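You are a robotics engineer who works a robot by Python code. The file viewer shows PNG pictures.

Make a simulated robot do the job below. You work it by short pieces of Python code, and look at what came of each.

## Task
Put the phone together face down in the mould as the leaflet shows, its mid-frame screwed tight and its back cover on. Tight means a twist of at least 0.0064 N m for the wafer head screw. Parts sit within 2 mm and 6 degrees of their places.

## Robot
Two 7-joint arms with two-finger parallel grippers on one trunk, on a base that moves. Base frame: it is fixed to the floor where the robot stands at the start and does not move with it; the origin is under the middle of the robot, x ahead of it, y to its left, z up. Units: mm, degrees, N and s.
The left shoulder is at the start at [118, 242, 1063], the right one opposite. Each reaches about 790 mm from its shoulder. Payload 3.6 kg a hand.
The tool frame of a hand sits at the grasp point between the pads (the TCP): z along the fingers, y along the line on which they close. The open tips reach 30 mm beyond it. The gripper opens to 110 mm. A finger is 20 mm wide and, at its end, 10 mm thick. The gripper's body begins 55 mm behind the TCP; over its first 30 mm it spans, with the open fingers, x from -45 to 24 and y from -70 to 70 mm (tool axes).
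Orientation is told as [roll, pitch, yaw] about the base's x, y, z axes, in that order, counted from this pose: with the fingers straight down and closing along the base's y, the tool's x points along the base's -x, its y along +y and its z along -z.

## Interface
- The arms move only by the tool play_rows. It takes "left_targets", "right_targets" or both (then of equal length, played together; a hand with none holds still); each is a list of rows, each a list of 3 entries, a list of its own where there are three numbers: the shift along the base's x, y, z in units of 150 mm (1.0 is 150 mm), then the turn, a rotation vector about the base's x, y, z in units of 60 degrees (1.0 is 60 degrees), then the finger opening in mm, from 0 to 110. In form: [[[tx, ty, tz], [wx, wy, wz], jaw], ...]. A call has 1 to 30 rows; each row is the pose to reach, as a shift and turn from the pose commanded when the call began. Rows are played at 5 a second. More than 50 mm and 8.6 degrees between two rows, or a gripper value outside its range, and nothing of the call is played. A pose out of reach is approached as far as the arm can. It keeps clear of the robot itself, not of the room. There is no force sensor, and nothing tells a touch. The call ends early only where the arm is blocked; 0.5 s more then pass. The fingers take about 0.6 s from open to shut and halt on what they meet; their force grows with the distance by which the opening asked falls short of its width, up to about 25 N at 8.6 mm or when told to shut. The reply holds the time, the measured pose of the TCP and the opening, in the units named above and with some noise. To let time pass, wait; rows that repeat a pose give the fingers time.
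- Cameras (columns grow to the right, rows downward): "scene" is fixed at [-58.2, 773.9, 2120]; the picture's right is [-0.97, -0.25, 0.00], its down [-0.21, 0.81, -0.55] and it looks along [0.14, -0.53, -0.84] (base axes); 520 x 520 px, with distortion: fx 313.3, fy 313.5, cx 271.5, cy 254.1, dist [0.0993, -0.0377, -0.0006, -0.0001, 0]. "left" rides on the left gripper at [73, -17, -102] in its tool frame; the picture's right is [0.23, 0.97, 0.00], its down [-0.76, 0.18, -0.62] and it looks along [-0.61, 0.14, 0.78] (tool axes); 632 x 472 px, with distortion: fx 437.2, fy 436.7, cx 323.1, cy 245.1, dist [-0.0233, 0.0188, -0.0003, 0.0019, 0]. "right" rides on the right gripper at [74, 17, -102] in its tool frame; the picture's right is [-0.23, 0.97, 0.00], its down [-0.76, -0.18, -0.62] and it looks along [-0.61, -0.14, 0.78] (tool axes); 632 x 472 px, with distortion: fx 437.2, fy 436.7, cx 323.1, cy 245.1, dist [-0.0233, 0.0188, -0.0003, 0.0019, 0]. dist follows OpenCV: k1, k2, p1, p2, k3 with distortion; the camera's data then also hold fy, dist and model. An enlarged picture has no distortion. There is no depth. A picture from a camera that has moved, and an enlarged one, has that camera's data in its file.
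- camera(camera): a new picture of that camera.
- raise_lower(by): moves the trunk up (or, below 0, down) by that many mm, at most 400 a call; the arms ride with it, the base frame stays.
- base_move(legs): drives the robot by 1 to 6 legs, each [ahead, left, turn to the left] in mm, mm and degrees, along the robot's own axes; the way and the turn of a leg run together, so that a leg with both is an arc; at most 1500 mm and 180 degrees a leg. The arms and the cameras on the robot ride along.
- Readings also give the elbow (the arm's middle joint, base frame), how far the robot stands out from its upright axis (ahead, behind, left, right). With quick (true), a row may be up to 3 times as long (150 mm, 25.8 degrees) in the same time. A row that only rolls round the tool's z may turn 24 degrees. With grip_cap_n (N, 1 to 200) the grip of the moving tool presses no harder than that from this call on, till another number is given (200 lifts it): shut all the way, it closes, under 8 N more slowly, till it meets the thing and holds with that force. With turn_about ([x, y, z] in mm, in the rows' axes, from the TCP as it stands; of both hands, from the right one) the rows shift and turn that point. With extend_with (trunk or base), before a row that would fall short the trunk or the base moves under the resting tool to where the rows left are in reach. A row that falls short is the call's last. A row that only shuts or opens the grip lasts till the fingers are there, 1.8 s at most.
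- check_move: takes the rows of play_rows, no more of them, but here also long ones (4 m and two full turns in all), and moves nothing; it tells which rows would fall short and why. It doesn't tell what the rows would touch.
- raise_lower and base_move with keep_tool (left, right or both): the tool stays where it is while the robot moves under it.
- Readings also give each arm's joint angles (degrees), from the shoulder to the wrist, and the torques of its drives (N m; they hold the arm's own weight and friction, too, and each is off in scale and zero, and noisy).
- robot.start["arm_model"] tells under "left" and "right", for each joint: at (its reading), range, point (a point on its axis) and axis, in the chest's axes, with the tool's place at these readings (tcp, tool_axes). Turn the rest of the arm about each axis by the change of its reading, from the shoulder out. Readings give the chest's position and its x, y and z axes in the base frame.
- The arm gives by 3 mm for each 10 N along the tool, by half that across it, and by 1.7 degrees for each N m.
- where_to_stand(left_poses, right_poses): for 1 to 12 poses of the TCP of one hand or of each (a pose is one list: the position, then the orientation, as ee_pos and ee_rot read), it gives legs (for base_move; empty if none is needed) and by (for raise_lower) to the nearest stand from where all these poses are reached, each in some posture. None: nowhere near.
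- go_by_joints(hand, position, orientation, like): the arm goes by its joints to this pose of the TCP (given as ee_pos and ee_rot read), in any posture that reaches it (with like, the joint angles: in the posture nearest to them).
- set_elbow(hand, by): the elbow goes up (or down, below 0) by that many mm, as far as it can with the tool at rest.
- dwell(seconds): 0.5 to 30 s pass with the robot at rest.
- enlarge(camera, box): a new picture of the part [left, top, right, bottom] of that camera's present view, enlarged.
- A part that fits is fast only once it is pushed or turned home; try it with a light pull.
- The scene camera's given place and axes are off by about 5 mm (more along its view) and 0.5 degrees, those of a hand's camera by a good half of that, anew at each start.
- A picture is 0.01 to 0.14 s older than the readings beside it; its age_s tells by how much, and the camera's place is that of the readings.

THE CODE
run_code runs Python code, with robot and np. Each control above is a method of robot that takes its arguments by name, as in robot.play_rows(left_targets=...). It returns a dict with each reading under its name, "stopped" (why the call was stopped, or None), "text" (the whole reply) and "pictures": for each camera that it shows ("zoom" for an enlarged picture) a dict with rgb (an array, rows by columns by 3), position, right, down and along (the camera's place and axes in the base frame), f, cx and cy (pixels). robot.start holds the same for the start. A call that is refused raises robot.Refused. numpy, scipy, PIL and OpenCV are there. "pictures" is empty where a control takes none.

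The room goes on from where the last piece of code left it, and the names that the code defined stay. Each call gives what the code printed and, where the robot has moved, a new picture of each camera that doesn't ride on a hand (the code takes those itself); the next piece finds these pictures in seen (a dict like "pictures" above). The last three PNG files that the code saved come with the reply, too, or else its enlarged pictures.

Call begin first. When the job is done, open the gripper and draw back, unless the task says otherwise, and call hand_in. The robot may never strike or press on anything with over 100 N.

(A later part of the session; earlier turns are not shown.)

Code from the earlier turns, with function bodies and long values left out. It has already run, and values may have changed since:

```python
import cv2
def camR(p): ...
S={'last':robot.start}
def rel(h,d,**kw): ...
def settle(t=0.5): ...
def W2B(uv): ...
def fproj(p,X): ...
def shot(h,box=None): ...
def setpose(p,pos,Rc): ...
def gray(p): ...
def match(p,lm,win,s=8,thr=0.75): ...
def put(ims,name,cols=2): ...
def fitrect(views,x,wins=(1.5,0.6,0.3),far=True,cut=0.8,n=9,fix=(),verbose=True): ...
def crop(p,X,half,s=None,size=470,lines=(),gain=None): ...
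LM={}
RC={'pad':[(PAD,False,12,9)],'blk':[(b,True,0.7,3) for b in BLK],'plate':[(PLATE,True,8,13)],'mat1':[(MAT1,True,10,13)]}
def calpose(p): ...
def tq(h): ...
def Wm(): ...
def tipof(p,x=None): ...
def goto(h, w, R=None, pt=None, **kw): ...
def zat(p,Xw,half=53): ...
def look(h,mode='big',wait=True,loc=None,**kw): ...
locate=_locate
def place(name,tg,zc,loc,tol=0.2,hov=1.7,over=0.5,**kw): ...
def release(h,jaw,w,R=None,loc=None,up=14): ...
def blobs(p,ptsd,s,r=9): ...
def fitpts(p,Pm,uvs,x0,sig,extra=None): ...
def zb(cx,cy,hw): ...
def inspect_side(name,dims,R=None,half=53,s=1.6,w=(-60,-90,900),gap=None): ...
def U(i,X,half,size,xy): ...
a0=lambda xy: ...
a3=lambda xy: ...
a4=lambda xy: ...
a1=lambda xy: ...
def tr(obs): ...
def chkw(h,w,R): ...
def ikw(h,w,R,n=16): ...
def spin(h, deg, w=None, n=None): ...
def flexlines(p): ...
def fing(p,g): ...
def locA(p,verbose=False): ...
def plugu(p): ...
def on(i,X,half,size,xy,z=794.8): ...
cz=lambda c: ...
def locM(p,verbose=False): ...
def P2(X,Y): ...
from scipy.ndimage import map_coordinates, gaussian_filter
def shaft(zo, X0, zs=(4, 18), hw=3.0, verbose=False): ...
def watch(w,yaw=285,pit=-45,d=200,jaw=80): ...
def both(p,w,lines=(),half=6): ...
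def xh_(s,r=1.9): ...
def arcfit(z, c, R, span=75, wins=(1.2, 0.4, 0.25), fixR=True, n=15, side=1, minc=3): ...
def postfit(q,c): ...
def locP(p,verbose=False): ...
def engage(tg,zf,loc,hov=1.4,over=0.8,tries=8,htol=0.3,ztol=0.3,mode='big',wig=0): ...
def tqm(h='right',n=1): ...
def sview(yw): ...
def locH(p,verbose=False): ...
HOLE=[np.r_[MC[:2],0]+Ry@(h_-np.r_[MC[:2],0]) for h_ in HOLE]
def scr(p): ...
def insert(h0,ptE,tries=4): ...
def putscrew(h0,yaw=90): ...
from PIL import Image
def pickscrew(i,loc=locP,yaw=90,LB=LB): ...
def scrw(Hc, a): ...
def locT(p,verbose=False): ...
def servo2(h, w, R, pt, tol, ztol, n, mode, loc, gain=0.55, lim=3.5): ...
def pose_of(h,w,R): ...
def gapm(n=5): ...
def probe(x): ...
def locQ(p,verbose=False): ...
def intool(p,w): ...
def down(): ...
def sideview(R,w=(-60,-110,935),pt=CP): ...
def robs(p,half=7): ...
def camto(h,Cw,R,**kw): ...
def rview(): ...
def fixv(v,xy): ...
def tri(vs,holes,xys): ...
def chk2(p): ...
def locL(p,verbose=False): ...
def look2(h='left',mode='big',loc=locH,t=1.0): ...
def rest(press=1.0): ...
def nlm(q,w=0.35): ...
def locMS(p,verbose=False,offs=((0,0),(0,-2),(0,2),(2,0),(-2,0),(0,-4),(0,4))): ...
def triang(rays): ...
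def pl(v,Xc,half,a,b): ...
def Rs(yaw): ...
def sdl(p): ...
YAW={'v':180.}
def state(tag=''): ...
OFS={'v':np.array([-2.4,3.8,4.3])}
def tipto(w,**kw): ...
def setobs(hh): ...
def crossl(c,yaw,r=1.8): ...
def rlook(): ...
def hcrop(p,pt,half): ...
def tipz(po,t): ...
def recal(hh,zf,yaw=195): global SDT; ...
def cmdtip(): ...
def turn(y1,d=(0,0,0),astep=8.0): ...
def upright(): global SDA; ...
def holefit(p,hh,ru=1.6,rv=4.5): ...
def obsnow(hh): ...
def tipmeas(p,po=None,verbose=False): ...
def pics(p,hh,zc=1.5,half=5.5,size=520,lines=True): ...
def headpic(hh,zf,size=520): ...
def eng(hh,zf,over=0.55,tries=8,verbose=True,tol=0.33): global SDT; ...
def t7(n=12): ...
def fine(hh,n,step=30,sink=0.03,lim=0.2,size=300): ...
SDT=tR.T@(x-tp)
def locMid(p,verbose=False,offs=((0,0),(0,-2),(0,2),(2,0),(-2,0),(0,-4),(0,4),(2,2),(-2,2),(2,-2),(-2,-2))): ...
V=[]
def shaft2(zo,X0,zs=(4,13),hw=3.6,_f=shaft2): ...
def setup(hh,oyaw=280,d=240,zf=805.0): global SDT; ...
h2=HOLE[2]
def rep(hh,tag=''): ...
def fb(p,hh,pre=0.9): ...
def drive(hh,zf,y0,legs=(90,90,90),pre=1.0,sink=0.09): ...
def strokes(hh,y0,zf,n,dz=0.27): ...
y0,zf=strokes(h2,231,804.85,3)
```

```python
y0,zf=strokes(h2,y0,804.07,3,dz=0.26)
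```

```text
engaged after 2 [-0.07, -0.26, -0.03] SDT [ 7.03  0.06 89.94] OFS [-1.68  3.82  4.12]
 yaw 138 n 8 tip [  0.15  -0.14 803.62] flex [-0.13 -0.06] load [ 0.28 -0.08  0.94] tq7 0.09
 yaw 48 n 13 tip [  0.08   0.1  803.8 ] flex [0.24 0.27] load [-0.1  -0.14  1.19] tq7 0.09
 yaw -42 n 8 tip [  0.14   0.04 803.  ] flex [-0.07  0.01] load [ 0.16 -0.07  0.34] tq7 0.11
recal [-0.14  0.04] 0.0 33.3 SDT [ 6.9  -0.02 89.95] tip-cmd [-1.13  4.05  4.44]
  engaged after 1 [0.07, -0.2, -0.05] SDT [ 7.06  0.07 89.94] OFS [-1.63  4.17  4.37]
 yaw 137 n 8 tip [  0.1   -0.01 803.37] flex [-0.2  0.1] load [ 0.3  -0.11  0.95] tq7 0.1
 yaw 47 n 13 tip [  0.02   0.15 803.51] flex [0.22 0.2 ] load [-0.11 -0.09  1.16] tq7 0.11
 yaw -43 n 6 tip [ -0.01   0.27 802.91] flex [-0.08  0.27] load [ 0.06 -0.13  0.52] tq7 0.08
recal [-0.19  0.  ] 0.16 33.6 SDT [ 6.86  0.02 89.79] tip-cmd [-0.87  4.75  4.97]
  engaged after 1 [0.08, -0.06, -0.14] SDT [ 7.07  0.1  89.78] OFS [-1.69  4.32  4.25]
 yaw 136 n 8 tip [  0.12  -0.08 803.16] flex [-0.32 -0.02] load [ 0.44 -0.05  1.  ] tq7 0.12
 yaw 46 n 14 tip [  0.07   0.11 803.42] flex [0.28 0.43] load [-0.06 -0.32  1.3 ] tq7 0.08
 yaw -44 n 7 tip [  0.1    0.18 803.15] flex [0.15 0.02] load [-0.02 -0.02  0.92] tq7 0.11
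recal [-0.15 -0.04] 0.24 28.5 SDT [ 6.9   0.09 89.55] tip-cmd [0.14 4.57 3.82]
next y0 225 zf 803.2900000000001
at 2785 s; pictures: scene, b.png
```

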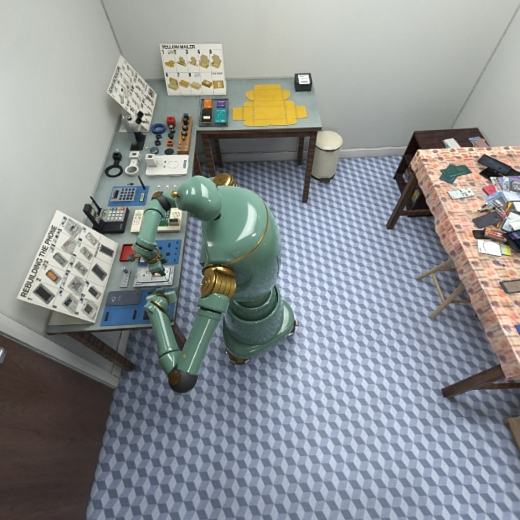

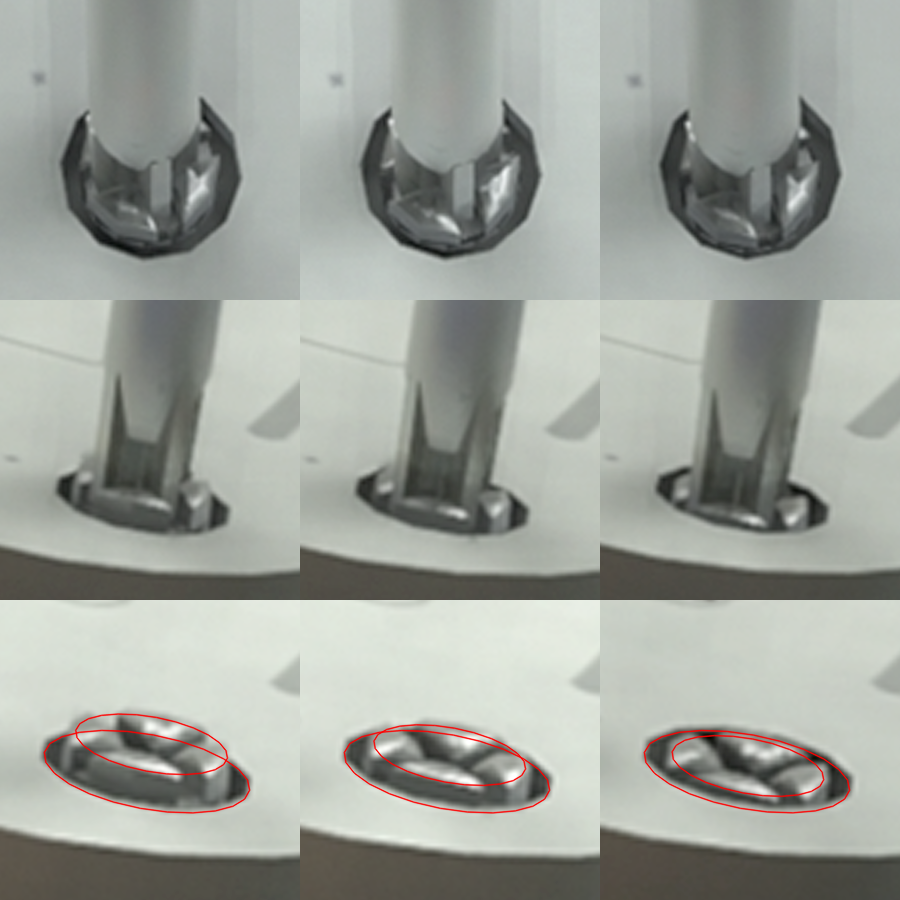

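```python
def polar(p,hh):
    q=holefit(p,hh,0.6,0.6); z=zat(q,hh,53); A=np.arange(-110,110.1,1.0); a=np.radians(YAW['v']+180+A); r=np.linspace(1.0,1.95,16)
    P=np.r_[hh[:2],hh[2]-0.3]+r[:,None,None]*np.stack([np.cos(a),np.sin(a),0*a],-1)[None]; uv=fproj(z,W2B(P)).astype(np.float32)
    g=cv2.remap(z['rgb'].astype(np.float32).mean(2),uv[...,0],uv[...,1],cv2.INTER_CUBIC); g=np.log(g+15); return g-gaussian_filter(g,(3,10)),z
def lag(g0,g1):
    A=np.arange(-110,110.1,1.0); m=(abs(A)<75); M=np.ones_like(g0,bool)&m; M[:10,abs(A)<16]=False; sc=[]; SS=np.arange(-15,26)
    for s in SS:
        b=np.roll(g1,-s,1); Mm=M&np.roll(M,-s,1); x,y=g0[Mm],b[Mm]; sc.append(np.corrcoef(x,y)[0,1])
    return SS[np.argmax(sc)],max(sc)
def fine2(hh,n,step=12,stop=6,size=250):
    p=rep(hh); g0,z=polar(p,hh); A=[crop(z,hh,3.2,size=size,gain=0.8)]; cum=0; res=False
    for i in range(n):
        if YAW['v']-step<-55: break
        turn(YAW['v']-step,d=0.6*fb(p,hh)+[0,0,-0.01]); p=rep(hh); g1,z=polar(p,hh); l,c=lag(g0,g1); g0=g1; A.append(crop(z,hh,3.2,size=size,gain=0.8)); cum=max(0,cum+l-1); print('     lag',l,round(c,2),'cum',cum)
        if cum>=stop or tq('right')[6]>0.17: res=True; break
    put(A[-12:],'a.png',cols=min(6,len(A))); return res
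upright(); turn(y0); p=eng(h2,803.3)
if p['done']:
    OFS['v']=0.6*OFS['m']+0.4*OFS['v']; tipto(np.r_[h2[:2],803.3-1.3]); turn(YAW['v']-48); print(fine2(h2,11))
```

```text
engaged after 1 [0.07, 0.03, -0.08] SDT [ 7.07  0.06 89.54] OFS [-1.56  3.89  4.03]
 yaw 177 n 16 tip [  0.11  -0.1  803.31] flex [-0.25 -0.  ] load [ 0.36 -0.1   1.31] tq7 0.1
 yaw 165 n 16 tip [  0.1    0.03 803.47] flex [-0.36  0.15] load [ 0.53 -0.12  1.36] tq7 0.09
     lag 2 0.94 cum 1
 yaw 153 n 12 tip [  0.08   0.02 803.37] flex [-0.35  0.19] load [ 0.59 -0.21  1.15] tq7 0.11
     lag 0 0.93 cum 0
 yaw 141 n 8 tip [  0.14   0.02 803.17] flex [-0.24  0.08] load [ 0.63 -0.15  0.89] tq7 0.09
     lag -1 0.9 cum 0
 yaw 129 n 7 tip [  0.2   -0.15 803.29] flex [-0.18  0.03] load [ 0.7  -0.29  1.02] tq7 0.11
     lag 0 0.98 cum 0
 yaw 117 n 8 tip [  0.03  -0.27 803.3 ] flex [-0.13 -0.02] load [ 0.53 -0.37  1.  ] tq7 0.09
     lag -1 0.91 cum 0
 yaw 105 n 8 tip [  0.03   0.05 803.16] flex [-0.09  0.15] load [ 0.53 -0.22  0.84] tq7 0.13
     lag 1 0.97 cum 0
 yaw 93 n 10 tip [  0.03  -0.08 803.04] flex [-0.04  0.07] load [ 0.5  -0.31  0.75] tq7 0.12
     lag -1 0.92 cum 0
 yaw 81 n 11 tip [  0.07  -0.   803.06] flex [-0.06  0.1 ] load [ 0.57 -0.28  0.83] tq7 0.1
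     lag 1 0.87 cum 0
 yaw 69 n 10 tip [  0.03   0.11 803.21] flex [0.07 0.24] load [ 0.42 -0.33  1.01] tq7 0.11
     lag -1 0.73 cum 0
 yaw 57 n 10 tip [  0.05   0.11 803.36] flex [0.13 0.21] load [ 0.36 -0.37  1.14] tq7 0.11
     lag 0 0.97 cum 0
 yaw 45 n 13 tip [  0.06   0.09 803.44] flex [0.26 0.21] load [ 0.21 -0.44  1.15] tq7 0.09
     lag 1 0.94 cum 0
False
at 2805 s; pictures: scene, a.png
```

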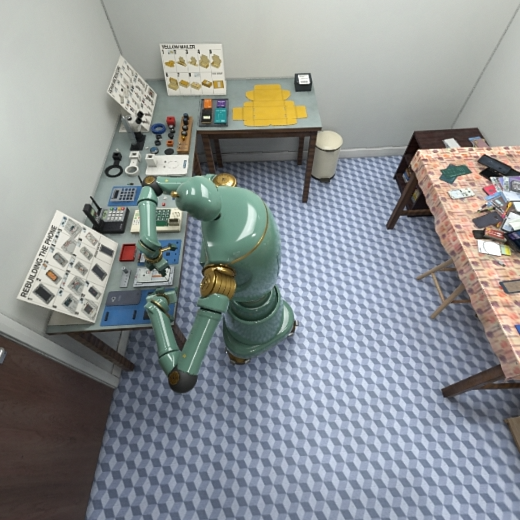

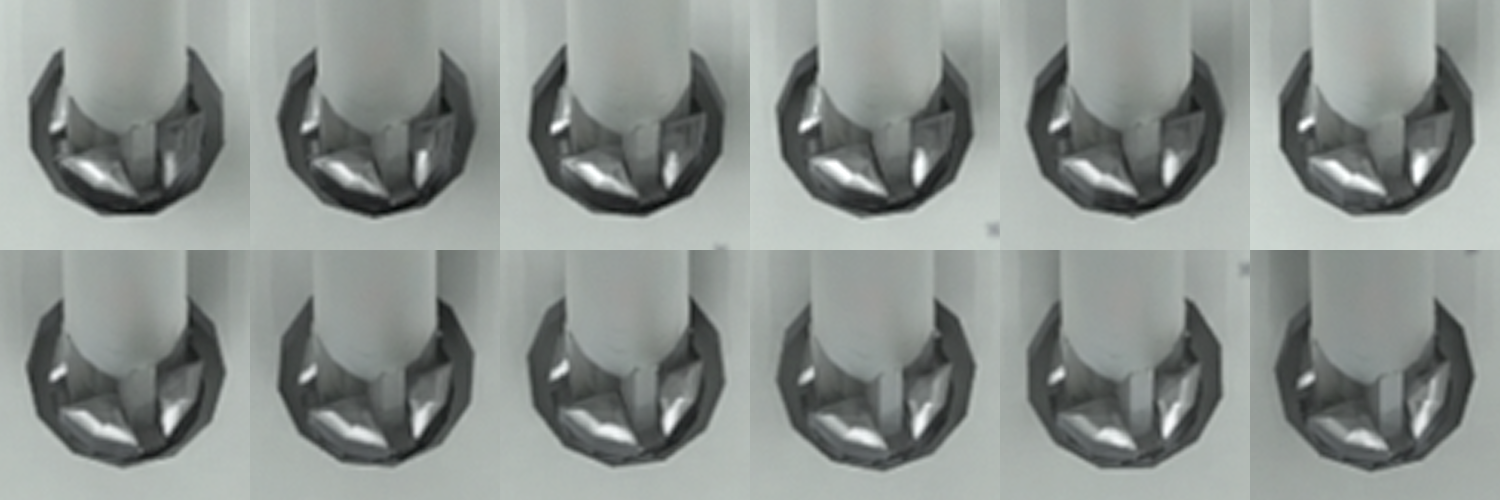

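```python
print(fine2(h2,8))
```

```text
yaw 45 n 13 tip [  0.06   0.1  803.46] flex [0.28 0.21] load [ 0.18 -0.43  1.18] tq7 0.13
 yaw 33 n 15 tip [  0.18   0.14 803.35] flex [0.33 0.14] load [ 0.18 -0.39  0.99] tq7 0.14
     lag 5 0.96 cum 4
 yaw 21 n 15 tip [  0.32   0.06 803.22] flex [0.31 0.05] load [ 0.25 -0.41  0.84] tq7 0.17
     lag 11 0.69 cum 14
True
at 2808 s; pictures: scene, a.png
```

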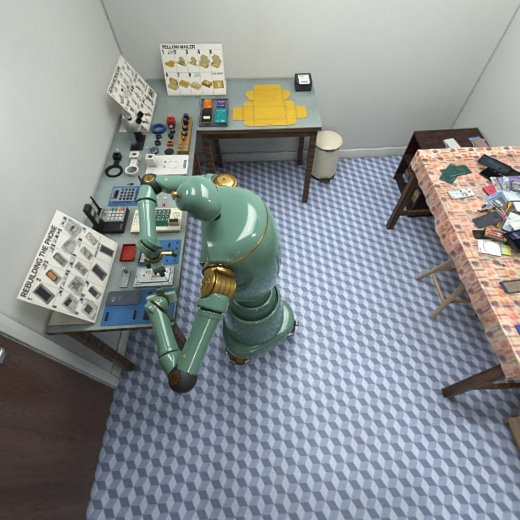

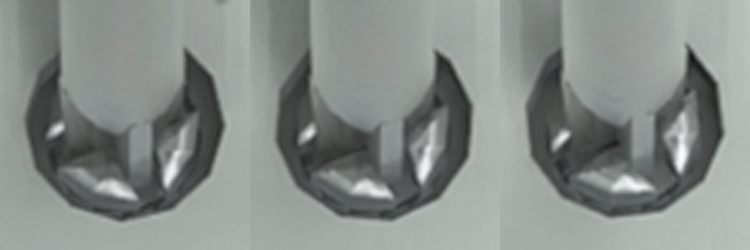

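```python
def unwedge(hh,back):
    p=rlook(); g0,z=polar(p,hh); ims=[crop(z,hh,3.2,size=300,gain=0.8)]
    turn(YAW['v']+back); p=rep(hh); g1,z=polar(p,hh); print('lag change',lag(g1,g0)); ims.append(crop(z,hh,3.2,size=300,gain=0.8))
    rel('right',[0,0,3.5],verbose=False); p=rlook(); print(tipof(p,SDT)-hh,tq('right')[6]); q=obsnow(hh); print('rim moved',q['hd']); ims+=pics(p,hh,size=300,half=4.5,lines=False)
    put(ims,'a.png',cols=4)
unwedge(h2,18)
```

```text
yaw 39 n 13 tip [  0.17   0.11 803.43] flex [0.18 0.13] load [ 0.24 -0.45  1.05] tq7 0.13
lag change (np.int64(13), np.float64(0.9017742513308342))
[-0.69  0.18  1.23] 0.16
weak rim 9.114025
rim moved [-1.11  0.27 -1.47]
at 2811 s; pictures: scene, a.png
```

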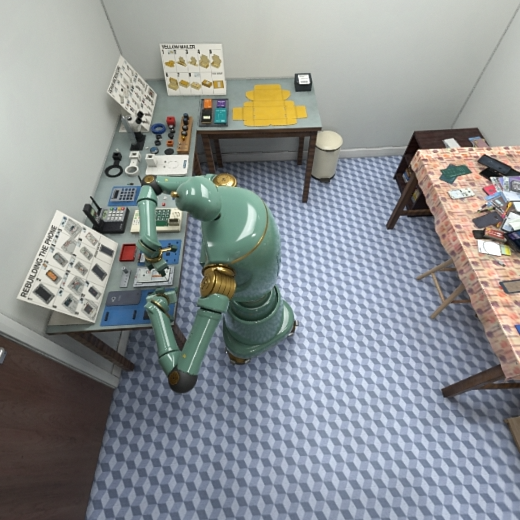

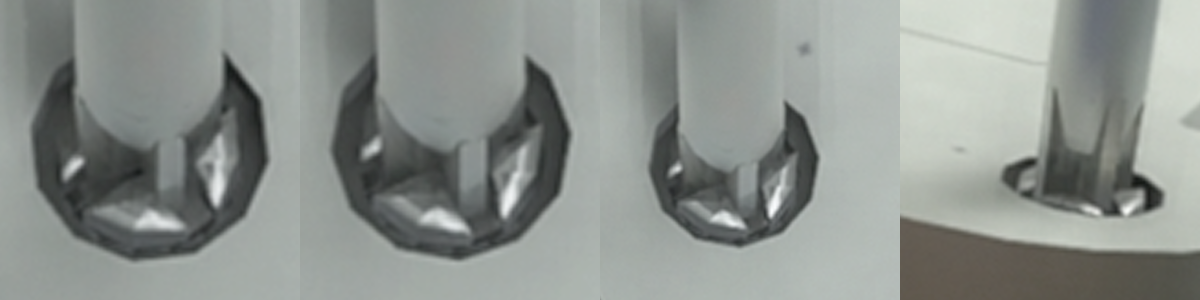

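```python
rel('right',[0,0,-2.8],verbose=False); settle(); q=obsnow(h2); print(q['hs'],q['hd'])
unwedge(h2,7)
```

```text
35.670723 [ 1.14 -0.2   1.35]
 yaw 46 n 13 tip [  0.06   0.09 803.73] flex [0.24 0.19] load [ 0.06 -0.52  0.65] tq7 0.14
lag change (np.int64(6), np.float64(0.5189931130015153))
[-0.23  0.27  2.45] 0.12
rim moved [ 0.08  0.07 -0.13]
at 2815 s; pictures: scene, a.png
```

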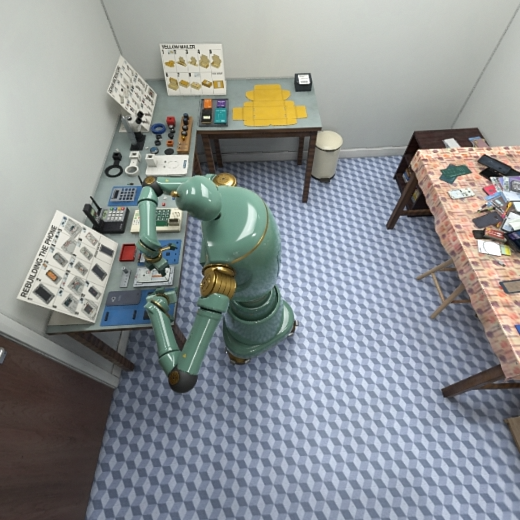

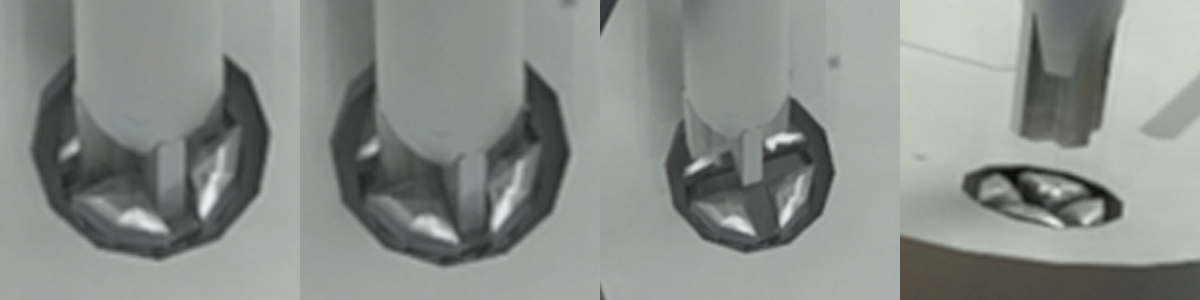

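```python
Image.fromarray(headpic(h2,803.15,400)).save('b.png')
h0=HOLE[0]; p=setup(h0)
```

```text
left tips [ 44.2  106.96 845.65]
observer 2 [  4.05 252.18 886.88]
15 4 [-0.65  4.46  2.98] [  99    5  -93   79  118 -102   89]
105 2 [-0.39  3.48  4.41] [  90    4  -79   77  116 -116    3]
195 6 [-1.88  5.33  4.41] [  82    0  -68   74  117 -136  -78]
rim 48.144135 [ 0.   -0.01  0.03]
recal [-0.08 -0.01] -0.28 29.0 SDT [ 7.01  0.05 89.82] tip-cmd [-0.71  5.26  4.33]
at 2841 s; pictures: scene, b.png, a.png
```

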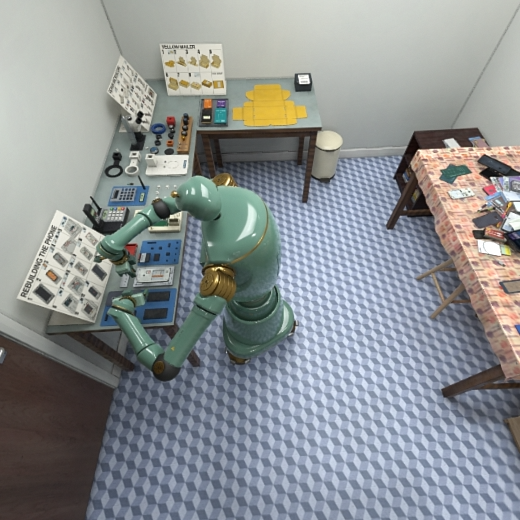

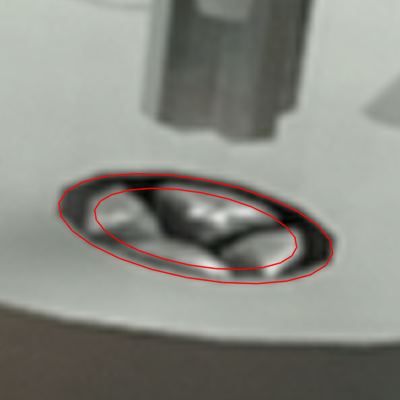

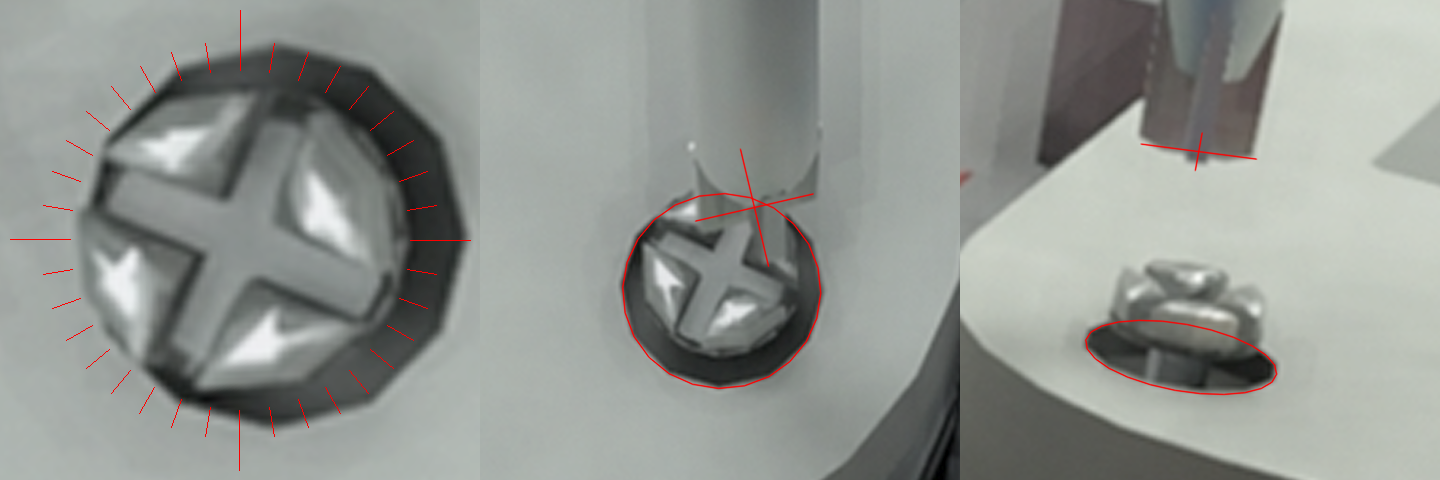

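```python
y0,zf=strokes(h0,247,804.85,3)
```

```text
engaged after 3 [0.1, -0.11, -0.1] SDT [ 7.05  0.1  89.82] OFS [-1.08  4.43  4.42]
 yaw 157 n 13 tip [  0.18  -0.15 804.52] flex [ 0.08 -0.01] load [ 0.1  -0.14  1.06] tq7 0.13
 yaw 67 n 1 tip [ -0.02   0.05 804.57] flex [0.21 0.27] load [-0.26 -0.22  1.12] tq7 0.12
 yaw -23 n 2 tip [  0.19  -0.05 804.5 ] flex [ 0.19 -0.12] load [-0.13 -0.05  1.04] tq7 0.1
recal [-0.2  -0.12] -0.02 27.8 SDT [ 6.83  0.15 89.85] tip-cmd [-0.57  4.87  4.32]
  engaged after 5 [0.27, 0.07, 0.09] SDT [ 6.86  0.04 89.85] OFS [-0.8   4.69  4.57]
 yaw 156 n 13 tip [  0.2   -0.22 804.4 ] flex [ 0.07 -0.  ] load [ 0.13 -0.22  1.21] tq7 0.08
 yaw 66 n 1 tip [  0.12  -0.07 804.35] flex [0.14 0.13] load [-0.06 -0.21  1.09] tq7 0.12
 yaw -24 n 2 tip [  0.12  -0.13 804.19] flex [ 0.06 -0.01] load [-0.04 -0.18  0.93] tq7 0.09
recal [-0.09  0.12] 0.16 27.5 SDT [ 6.79 -0.1  89.69] tip-cmd [-0.66  4.37  4.4 ]
  engaged after 8 [-0.08, -0.03, -0.24] SDT [ 6.98  0.16 89.69] OFS [-0.65  4.36  3.63]
 yaw 155 n 14 tip [  0.23  -0.04 804.44] flex [-0.05  0.15] load [ 0.27 -0.19  1.52] tq7 0.09
 yaw 65 n 2 tip [  0.1   -0.08 804.22] flex [0.4  0.49] load [-0.28 -0.64  1.19] tq7 0.11
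 yaw -25 n 4 tip [  0.03  -0.01 804.23] flex [ 0.42 -0.3 ] load [-0.55 -0.    1.15] tq7 0.09
recal [-0.46  0.13] -0.18 27.4 SDT [ 6.57 -0.08 89.88] tip-cmd [-0.15  4.37  3.88]
next y0 244 zf 804.0400000000001
at 2927 s; pictures: scene, b.png
```

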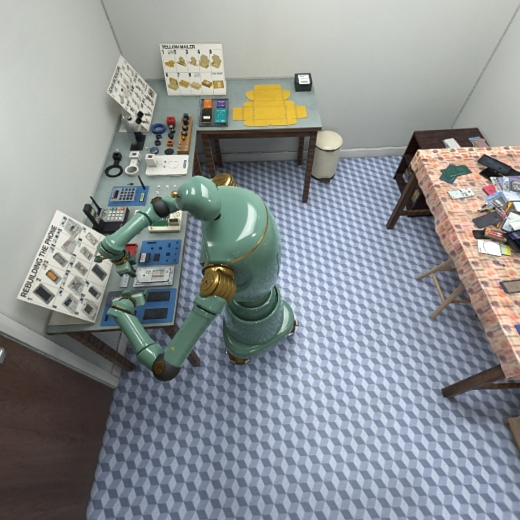

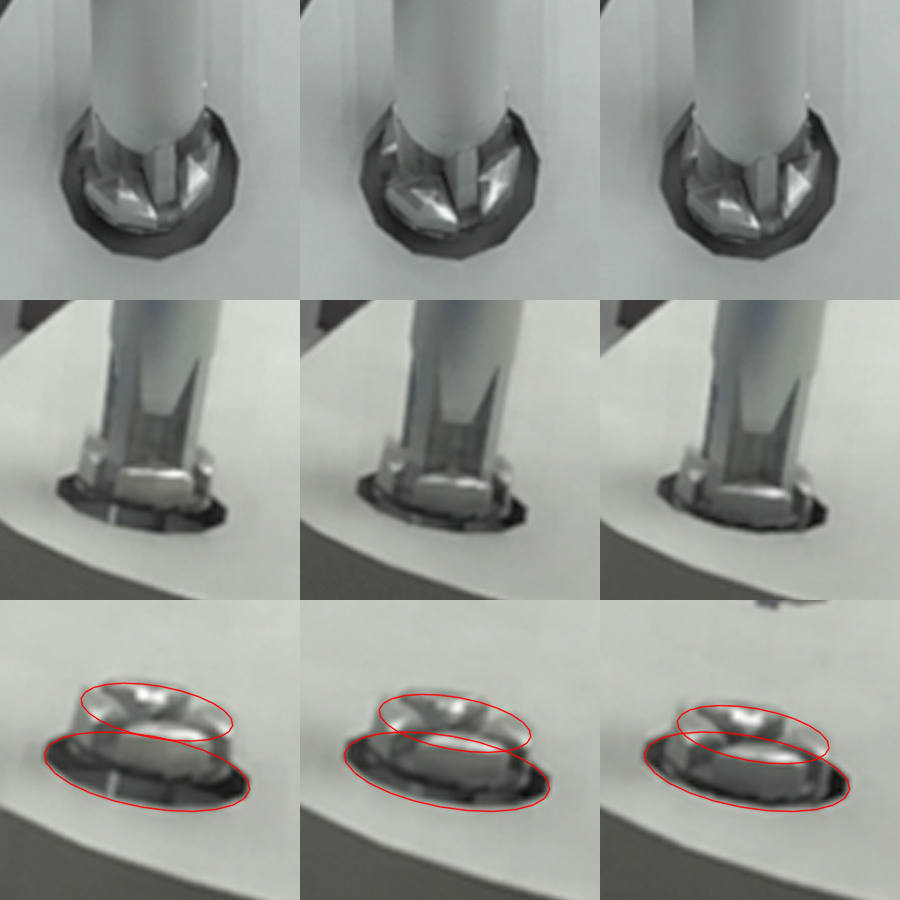

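```python
y0,zf=strokes(h0,y0,804.1,3,dz=0.26)
```

```text
engaged after 4 [0.0, -0.03, -0.6] SDT [ 6.55  0.13 89.88] OFS [-0.36  3.77  4.01]
 yaw 154 n 13 tip [  0.1   -0.15 803.67] flex [ 0.15 -0.02] load [-0.05 -0.13  0.96] tq7 0.09
 yaw 64 n 2 tip [ -0.03  -0.12 803.68] flex [0.23 0.16] load [-0.33 -0.27  1.03] tq7 0.09
 yaw -26 n 2 tip [  0.06  -0.07 803.55] flex [ 0.53 -0.33] load [-0.64  0.19  0.93] tq7 0.1
recal [-0.61  0.02] 0.08 28.0 SDT [ 5.97 -0.05 89.82] tip-cmd [-0.28  4.33  4.65]
  engaged after 1 [-0.15, 0.15, -0.02] SDT [ 6.11  0.12 89.82] OFS [-0.63  3.89  3.98]
 yaw 153 n 14 tip [  0.1   -0.1  803.42] flex [0.1  0.03] load [-0.01 -0.13  0.97] tq7 0.09
 yaw 63 n 2 tip [  0.08   0.02 803.85] flex [0.19 0.17] load [-0.17 -0.17  1.45] tq7 0.09
 yaw -27 n 2 tip [  0.01  -0.18 803.27] flex [-0.07  0.04] load [-0.06 -0.31  0.76] tq7 0.09
recal [0.02 0.1 ] 0.12 27.3 SDT [ 6.16  0.03 89.7 ] tip-cmd [0.42 5.11 4.13]
  engaged after 4 [-0.03, -0.03, -0.09] SDT [ 6.29  0.01 89.69] OFS [-0.17  4.3   4.03]
 yaw 152 n 13 tip [ -0.02  -0.2  803.11] flex [ 0.19 -0.16] load [-0.21 -0.05  0.92] tq7 0.1
 yaw 62 n 2 tip [  0.04  -0.07 803.19] flex [0.01 0.05] load [-0.05 -0.05  1.08] tq7 0.09
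 yaw -28 n 2 tip [ -0.12  -0.13 803.2 ] flex [0.24 0.02] load [-0.44 -0.11  1.09] tq7 0.09
recal [-0.25 -0.05] 0.14 29.5 SDT [ 6.04 -0.01 89.56] tip-cmd [0.23 5.09 4.84]
next y0 241 zf 803.32
at 3002 s; pictures: scene, b.png
```

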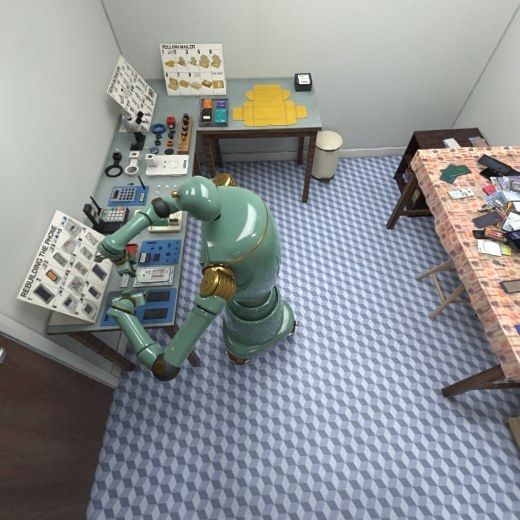

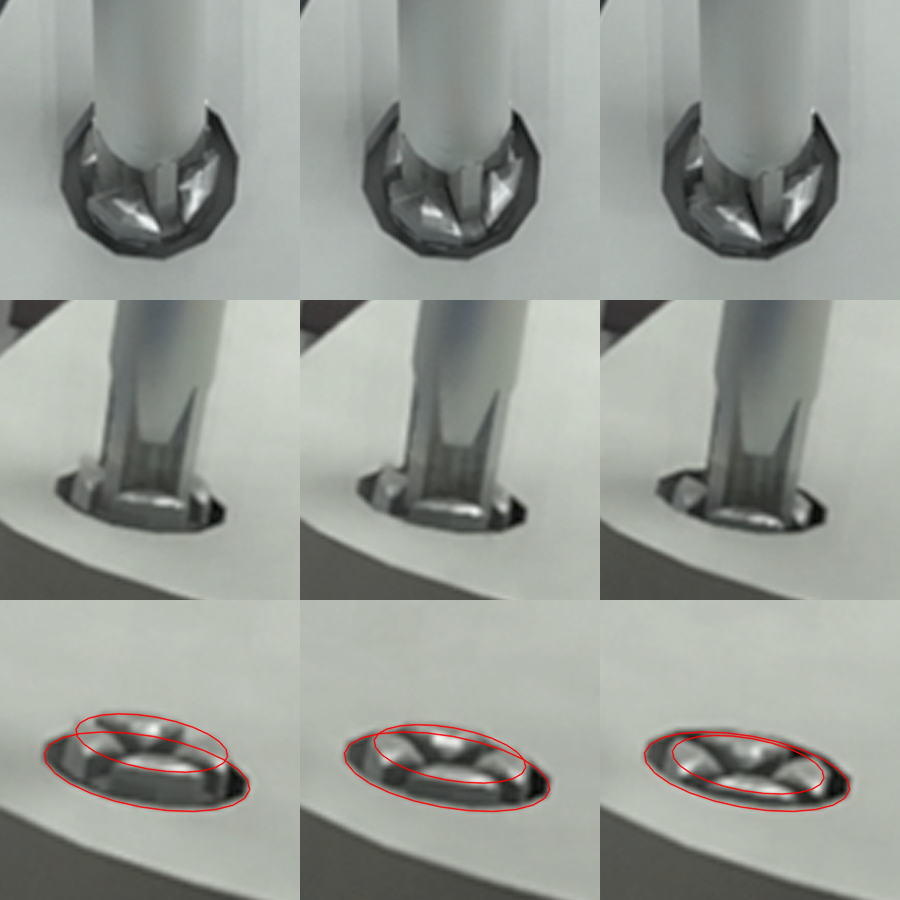

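```python
upright(); turn(y0); p=eng(h0,803.3)
if p['done']:
    OFS['v']=0.6*OFS['m']+0.4*OFS['v']; tipto(np.r_[h0[:2],803.3-1.3]); turn(YAW['v']-60); p=rep(h0); turn(YAW['v']-48,d=fb(p,h0)); print(fine2(h0,11,stop=9))
```

```text
engaged after 3 [-0.07, -0.03, 0.19] SDT [ 6.16  0.08 89.56] OFS [-0.24  4.2   4.12]
 yaw 181 n 9 tip [ -0.1    0.07 803.35] flex [-0.12  0.03] load [0.02 0.04 1.35] tq7 0.13
 yaw 133 n 6 tip [  0.08  -0.45 802.93] flex [ 0.27 -0.36] load [-0.14 -0.11  0.73] tq7 0.09
 yaw 121 n 2 tip [ -0.05  -0.09 803.14] flex [ 0.08 -0.04] load [-0.15  0.03  1.  ] tq7 0.11
     lag 2 0.96 cum 1
 yaw 109 n 2 tip [ -0.04  -0.03 803.19] flex [0.01 0.38] load [-0.09 -0.31  1.03] tq7 0.08
     lag 1 0.86 cum 1
 yaw 97 n 2 tip [ -0.02   0.12 803.17] flex [0.06 0.65] load [-0.12 -0.53  0.98] tq7 0.13
     lag 1 0.97 cum 1
 yaw 85 n 1 tip [  0.03   0.04 803.29] flex [0.12 0.47] load [-0.16 -0.61  1.09] tq7 0.13
     lag 1 0.92 cum 1
 yaw 73 n 2 tip [  0.14   0.22 803.3 ] flex [0.23 0.55] load [-0.19 -0.64  1.05] tq7 0.12
     lag 1 0.95 cum 1
 yaw 61 n 2 tip [  0.03   0.03 803.06] flex [0.21 0.35] load [-0.34 -0.79  0.78] tq7 0.13
     lag 3 0.89 cum 3
 yaw 49 n 2 tip [  0.2    0.05 803.42] flex [0.41 0.43] load [-0.42 -0.94  1.18] tq7 0.15
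     lag 7 0.91 cum 9
True
at 3023 s; pictures: scene, a.png
```

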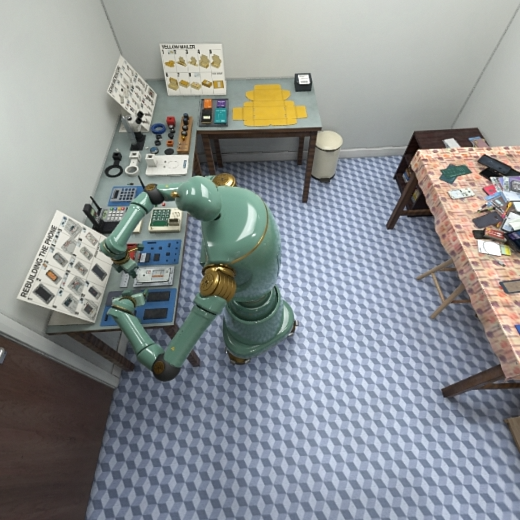

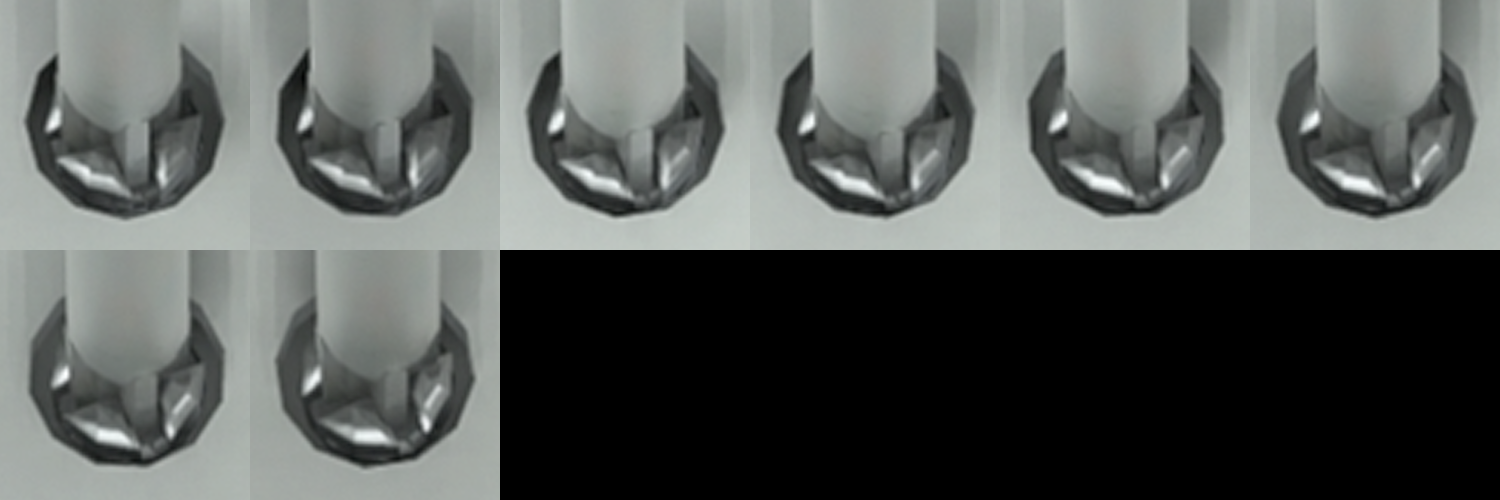

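```python
print(fine2(h0,1,step=10,stop=5)); print(np.mean([settle()['right_joint torques'][6] for i in range(4)]))
```

```text
yaw 49 n 2 tip [  0.17   0.04 803.38] flex [0.34 0.44] load [-0.39 -0.95  1.15] tq7 0.15
 yaw 39 n 4 tip [  0.22   0.06 803.36] flex [0.38 0.33] load [-0.47 -0.95  1.06] tq7 0.22
     lag 7 0.9 cum 6
True
0.2025
at 3027 s; pictures: scene, a.png
```

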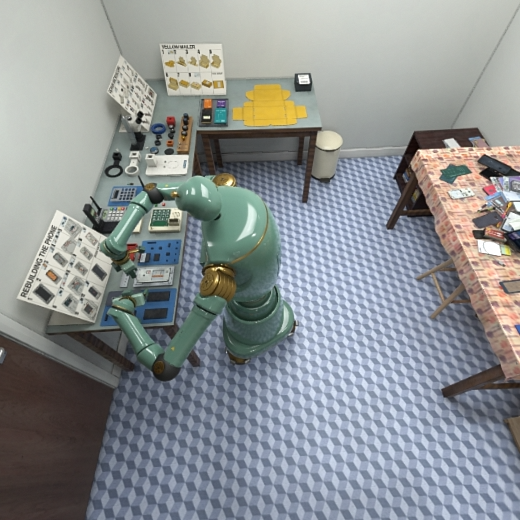

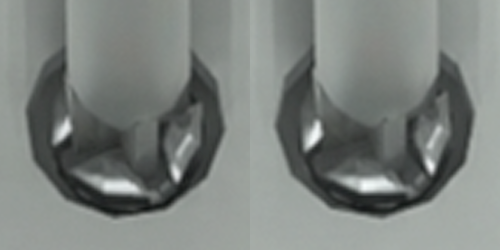

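```python
unwedge(h0,30)
```

```text
yaw 69 n 1 tip [  0.08   0.06 803.48] flex [0.2  0.49] load [-0.42 -1.11  1.18] tq7 0.15
lag change (np.int64(25), np.float64(0.824574189254976))
[-0.55 -0.88  2.18] 0.11
weak rim 1.348403
rim moved [ 0.74  0.31 -0.29]
at 3030 s; pictures: scene, a.png
```

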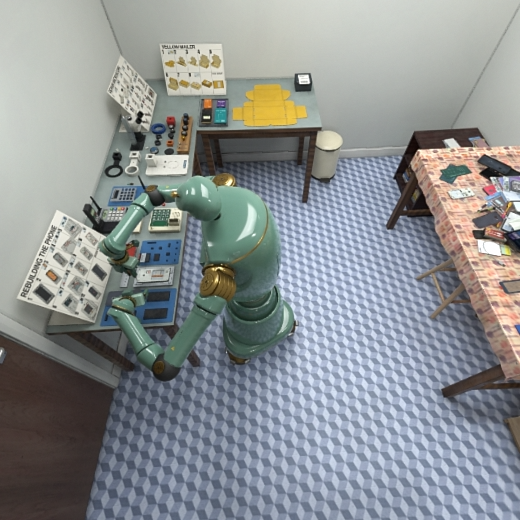

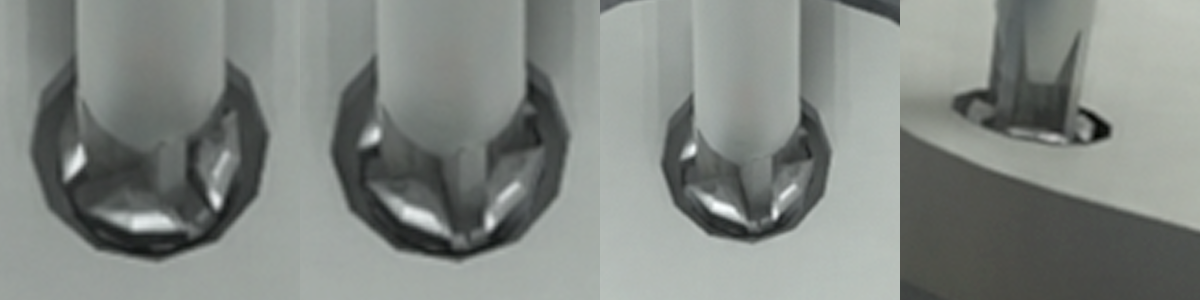

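```python
S['poref']=S['po']; S['po']=setpose(S['po'],S['po']['position']-Wm()@S['po']['hd'],camR(S['po']))
def rimup(hh):
    b=shot('left'); b=setpose(b,S['po']['position'],camR(S['po'])); q=holefit(b,hh,1.8,11); return -q['hd'],q['hs']
def free(hh,tries=6):
    for k in range(tries):
        p=rlook(); t=tipof(p,SDT)-hh; d,s=rimup(hh); print(k,'tip',t,'rim',d,round(s),'cmd+ofs',cmdtip()+OFS['m']-hh,tq('right')[6])
        if d[2]<0.3 and t[2]>0.3: return True
        j=[(0,0),(0.6,0),(-0.6,0),(0,0.6),(0,-0.6),(0,0)][k%6]
        rel('right',Wm()@np.r_[(hh-OFS['m']-cmdtip())[:2]+j,0.6-t[2]],verbose=False)
    return False
print(free(h0)); p=rlook(); obsnow(h0); put(pics(p,h0,size=400,half=4.5,lines=False),'a.png',cols=2)
```

```text
0 tip [-0.23 -2.83  1.96] rim [ 0.09 -0.89  2.48] 29 cmd+ofs [0.17 0.68 1.91] 0.11
1 tip [-0.37 -3.03  2.47] rim [ 0.14 -0.88  2.48] 28 cmd+ofs [ 0.   -0.    0.55] 0.11
2 tip [-0.18 -0.64  0.61] rim [ 0.08 -0.27  0.79] 35 cmd+ofs [ 0.6  -0.   -1.33] 0.11
3 tip [-0.42 -0.34 -0.24] rim [-0.75 -0.3   0.25] 33 cmd+ofs [-0.6  -0.   -1.33] 0.13
4 tip [-0.44 -0.23 -0.24] rim [-0.61 -0.22  0.13] 37 cmd+ofs [-0.    0.6  -0.49] 0.12
5 tip [-0.68 -0.65  0.96] rim [-0.65 -0.66  1.3 ] 34 cmd+ofs [ 0.   -0.6   0.35] 0.13
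False
at 3037 s; pictures: scene, a.png
```

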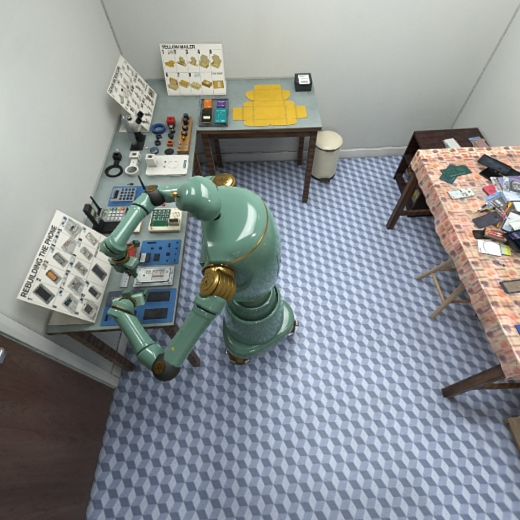

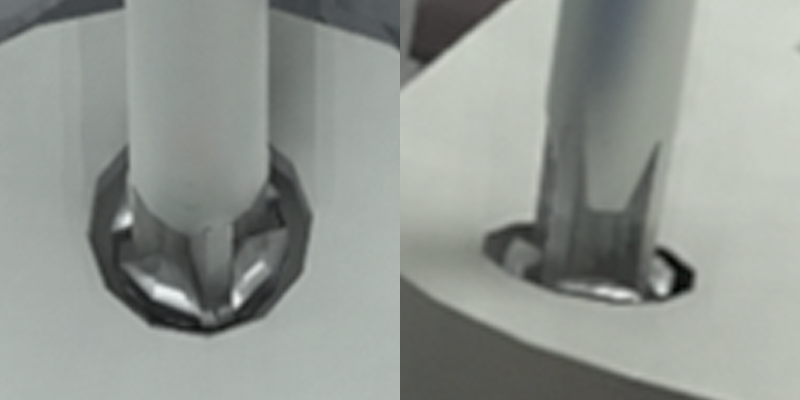

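```python
S['po']=setpose(S['po'],S['po']['position']-Wm()@S['po']['hd'],camR(S['po'])); PO0=S['po']
OFS['v']=OFS['m'].copy(); tipto(np.r_[h0[:2],802.2]+[0.2,0.3,0]); turn(46); p=rep(h0); print(np.mean([settle()['right_joint torques'][6] for i in range(3)])); g0,z=polar(p,h0); ims=[crop(z,h0,3.2,size=250,gain=0.8)]
def ease(hh,y1,y2,step=3):
    global ims
    turn(y1); q=obsnow(hh); tipto(np.r_[hh[:2],804.3])
    while True:
        p=rlook(); t=tipof(p,SDT)-hh; d,s=rimup(hh); print(YAW['v'],'tip',t,'rim',d,round(s),tq('right')[6]); ims.append(crop(zat(p,hh,53),hh,3.2,size=250,gain=0.8))
        if d[2]<0.3 and t[2]>0.35: return True
        if YAW['v']+step>y2: return False
        turn(YAW['v']+step,d=(0,0,0.7*(0.7-t[2])))
print(ease(h0,54,68)); put(ims,'a.png',cols=len(ims))
```

```text
yaw 46 n 3 tip [  0.14   0.08 803.43] flex [0.53 0.23] load [-0.6  -0.45  1.23] tq7 0.15
0.18000000000000002
54 tip [-0.48 -0.33  0.28] rim [ 0.33 -0.25  0.92] 36 0.14
57 tip [-0.75 -0.77  1.66] rim [ 0.42 -0.6   1.94] 33 0.15
60 tip [ 0.19 -0.22  0.69] rim [ 0.17 -0.07  0.32] 37 0.14
63 tip [-0.54 -0.06  1.39] rim [ 0.22 -0.05  0.29] 38 0.14
True
at 3045 s; pictures: scene, a.png
```

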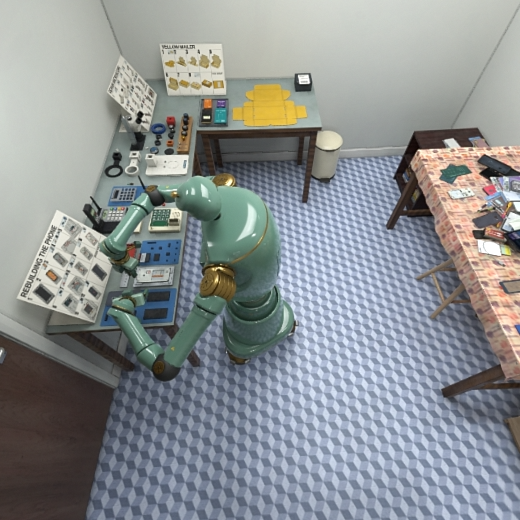

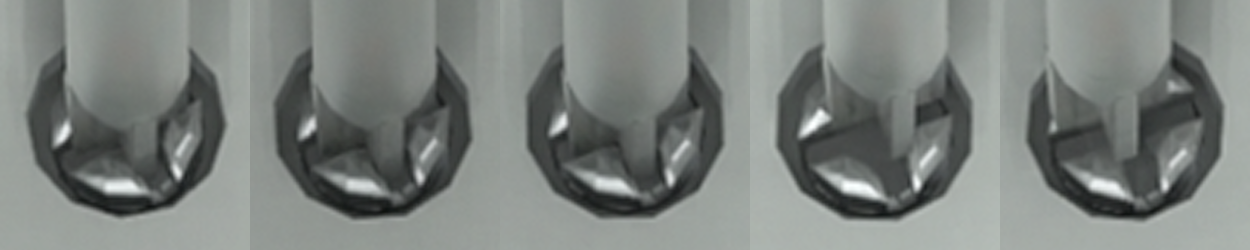

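```python
rel('right',[0,0,6],verbose=False); obsnow(h0); Image.fromarray(headpic(h0,803.15,400)).save('b.png')
h1=HOLE[1]; p=setup(h1)
```

```text
left tips [ 44.16  48.88 845.65]
observer 2 [  4.12 191.56 886.62]
15 5 [-1.62  4.77  6.42] [ 100   15  -94   87  119 -102   87]
105 3 [0.17 4.91 4.  ] [  91   14  -81   85  118 -115    1]
195 5 [-0.17  4.09  5.46] [  82   10  -68   83  120 -136  -79]
rim 49.43656 [-0.62 -0.2   0.06]
recal [-0.35 -0.03] -0.44 33.2 SDT [ 5.84  0.02 90.01] tip-cmd [0.11 4.86 5.3 ]
at 3070 s; pictures: scene, b.png, a.png
```

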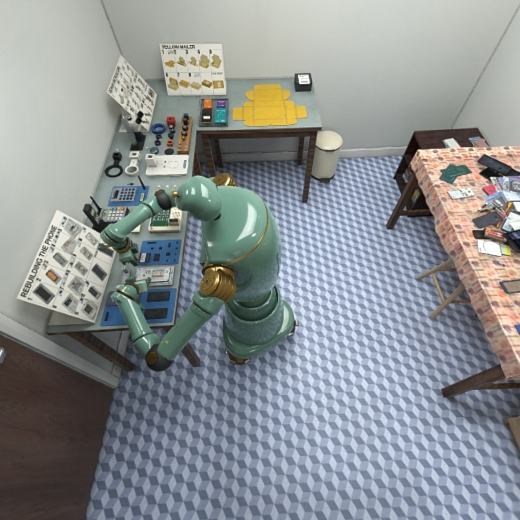

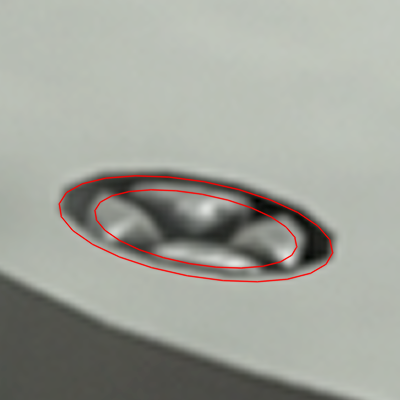

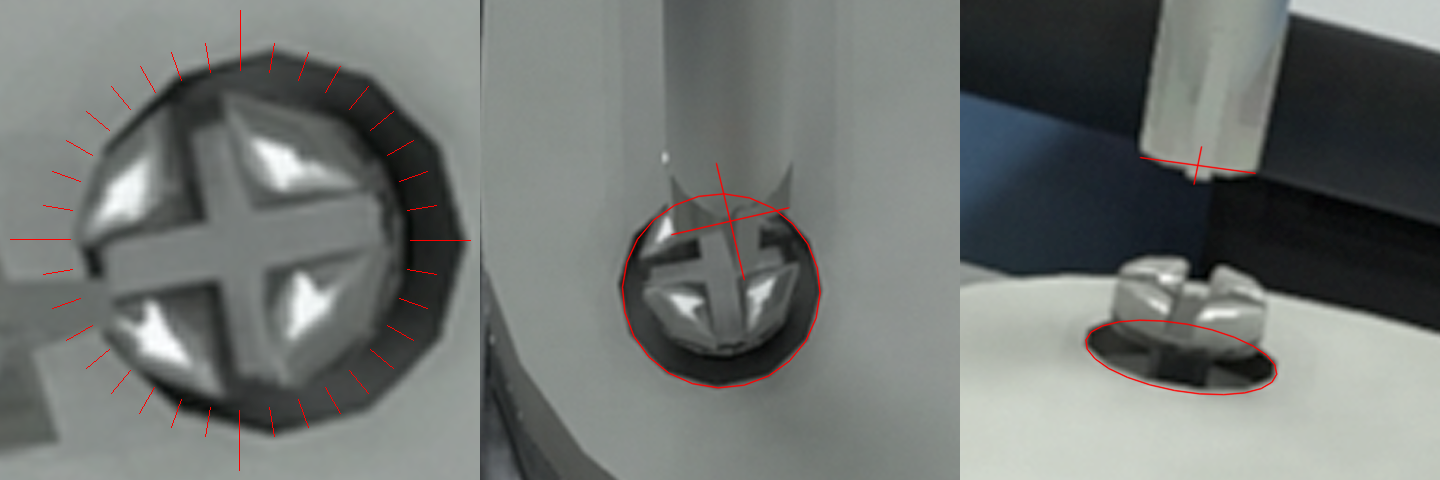

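```python
S['strip']=[]; p=drive(h1,804.85,191,legs=(75,75,75))
if p is not None:
    p=recal(h1,804.65); y0,zf=strokes(h1,235,804.63,2)
```

```text
engaged after 2 [-0.11, -0.17, -0.24] SDT [ 5.82  0.   90.01] OFS [-0.66  4.75  5.15]
 yaw 116 n 7 tip [ -0.13   0.14 804.2 ] flex [0.05 0.06] load [-0.18  0.08  0.73] tq7 0.12
 yaw 41 n 2 tip [ -0.09   0.02 804.45] flex [0.05 0.03] load [-0.16 -0.04  1.13] tq7 0.11
 yaw -34 n 1 tip [ -0.     0.13 804.18] flex [0.08 0.09] load [-0.13  0.    0.83] tq7 0.1
recal [-0.03 -0.03] 0.04 34.2 SDT [ 5.78  0.02 89.97] tip-cmd [-0.57  3.46  4.43]
  engaged after 4 [0.0, -0.05, -0.16] SDT [ 5.85  0.06 89.97] OFS [-1.42  4.76  4.39]
 yaw 145 n 14 tip [  0.16  -0.37 804.19] flex [ 0.17 -0.13] load [-0.01 -0.24  0.95] tq7 0.12
 yaw 55 n 4 tip [  0.08  -0.12 804.39] flex [0.13 0.19] load [-0.12 -0.26  1.21] tq7 0.11
 yaw -35 n 1 tip [ -0.14   0.03 804.01] flex [ 0.18 -0.  ] load [-0.46  0.01  0.77] tq7 0.13
recal [-0.32 -0.02] 0.06 31.6 SDT [ 5.53  0.   89.92] tip-cmd [0.27 4.41 4.43]
  engaged after 1 [-0.17, -0.05, -0.13] SDT [ 5.63  0.07 89.92] OFS [-0.94  4.8   4.7 ]
 yaw 144 n 16 tip [  0.06  -0.06 804.06] flex [ 0.16 -0.15] load [-0.1   0.08  1.09] tq7 0.13
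 yaw 54 n 2 tip [  0.01   0.03 803.76] flex [0.13 0.07] load [-0.2   0.03  0.78] tq7 0.1
 yaw -36 n 1 tip [ -0.1   -0.05 803.78] flex [ 0.1  -0.05] load [-0.33  0.03  0.95] tq7 0.12
recal [-0.15 -0.05] -0.06 36.6 SDT [ 5.47  0.09 89.98] tip-cmd [-0.69  4.34  4.12]
next y0 233 zf 804.09
at 3142 s; pictures: scene, b.png
```

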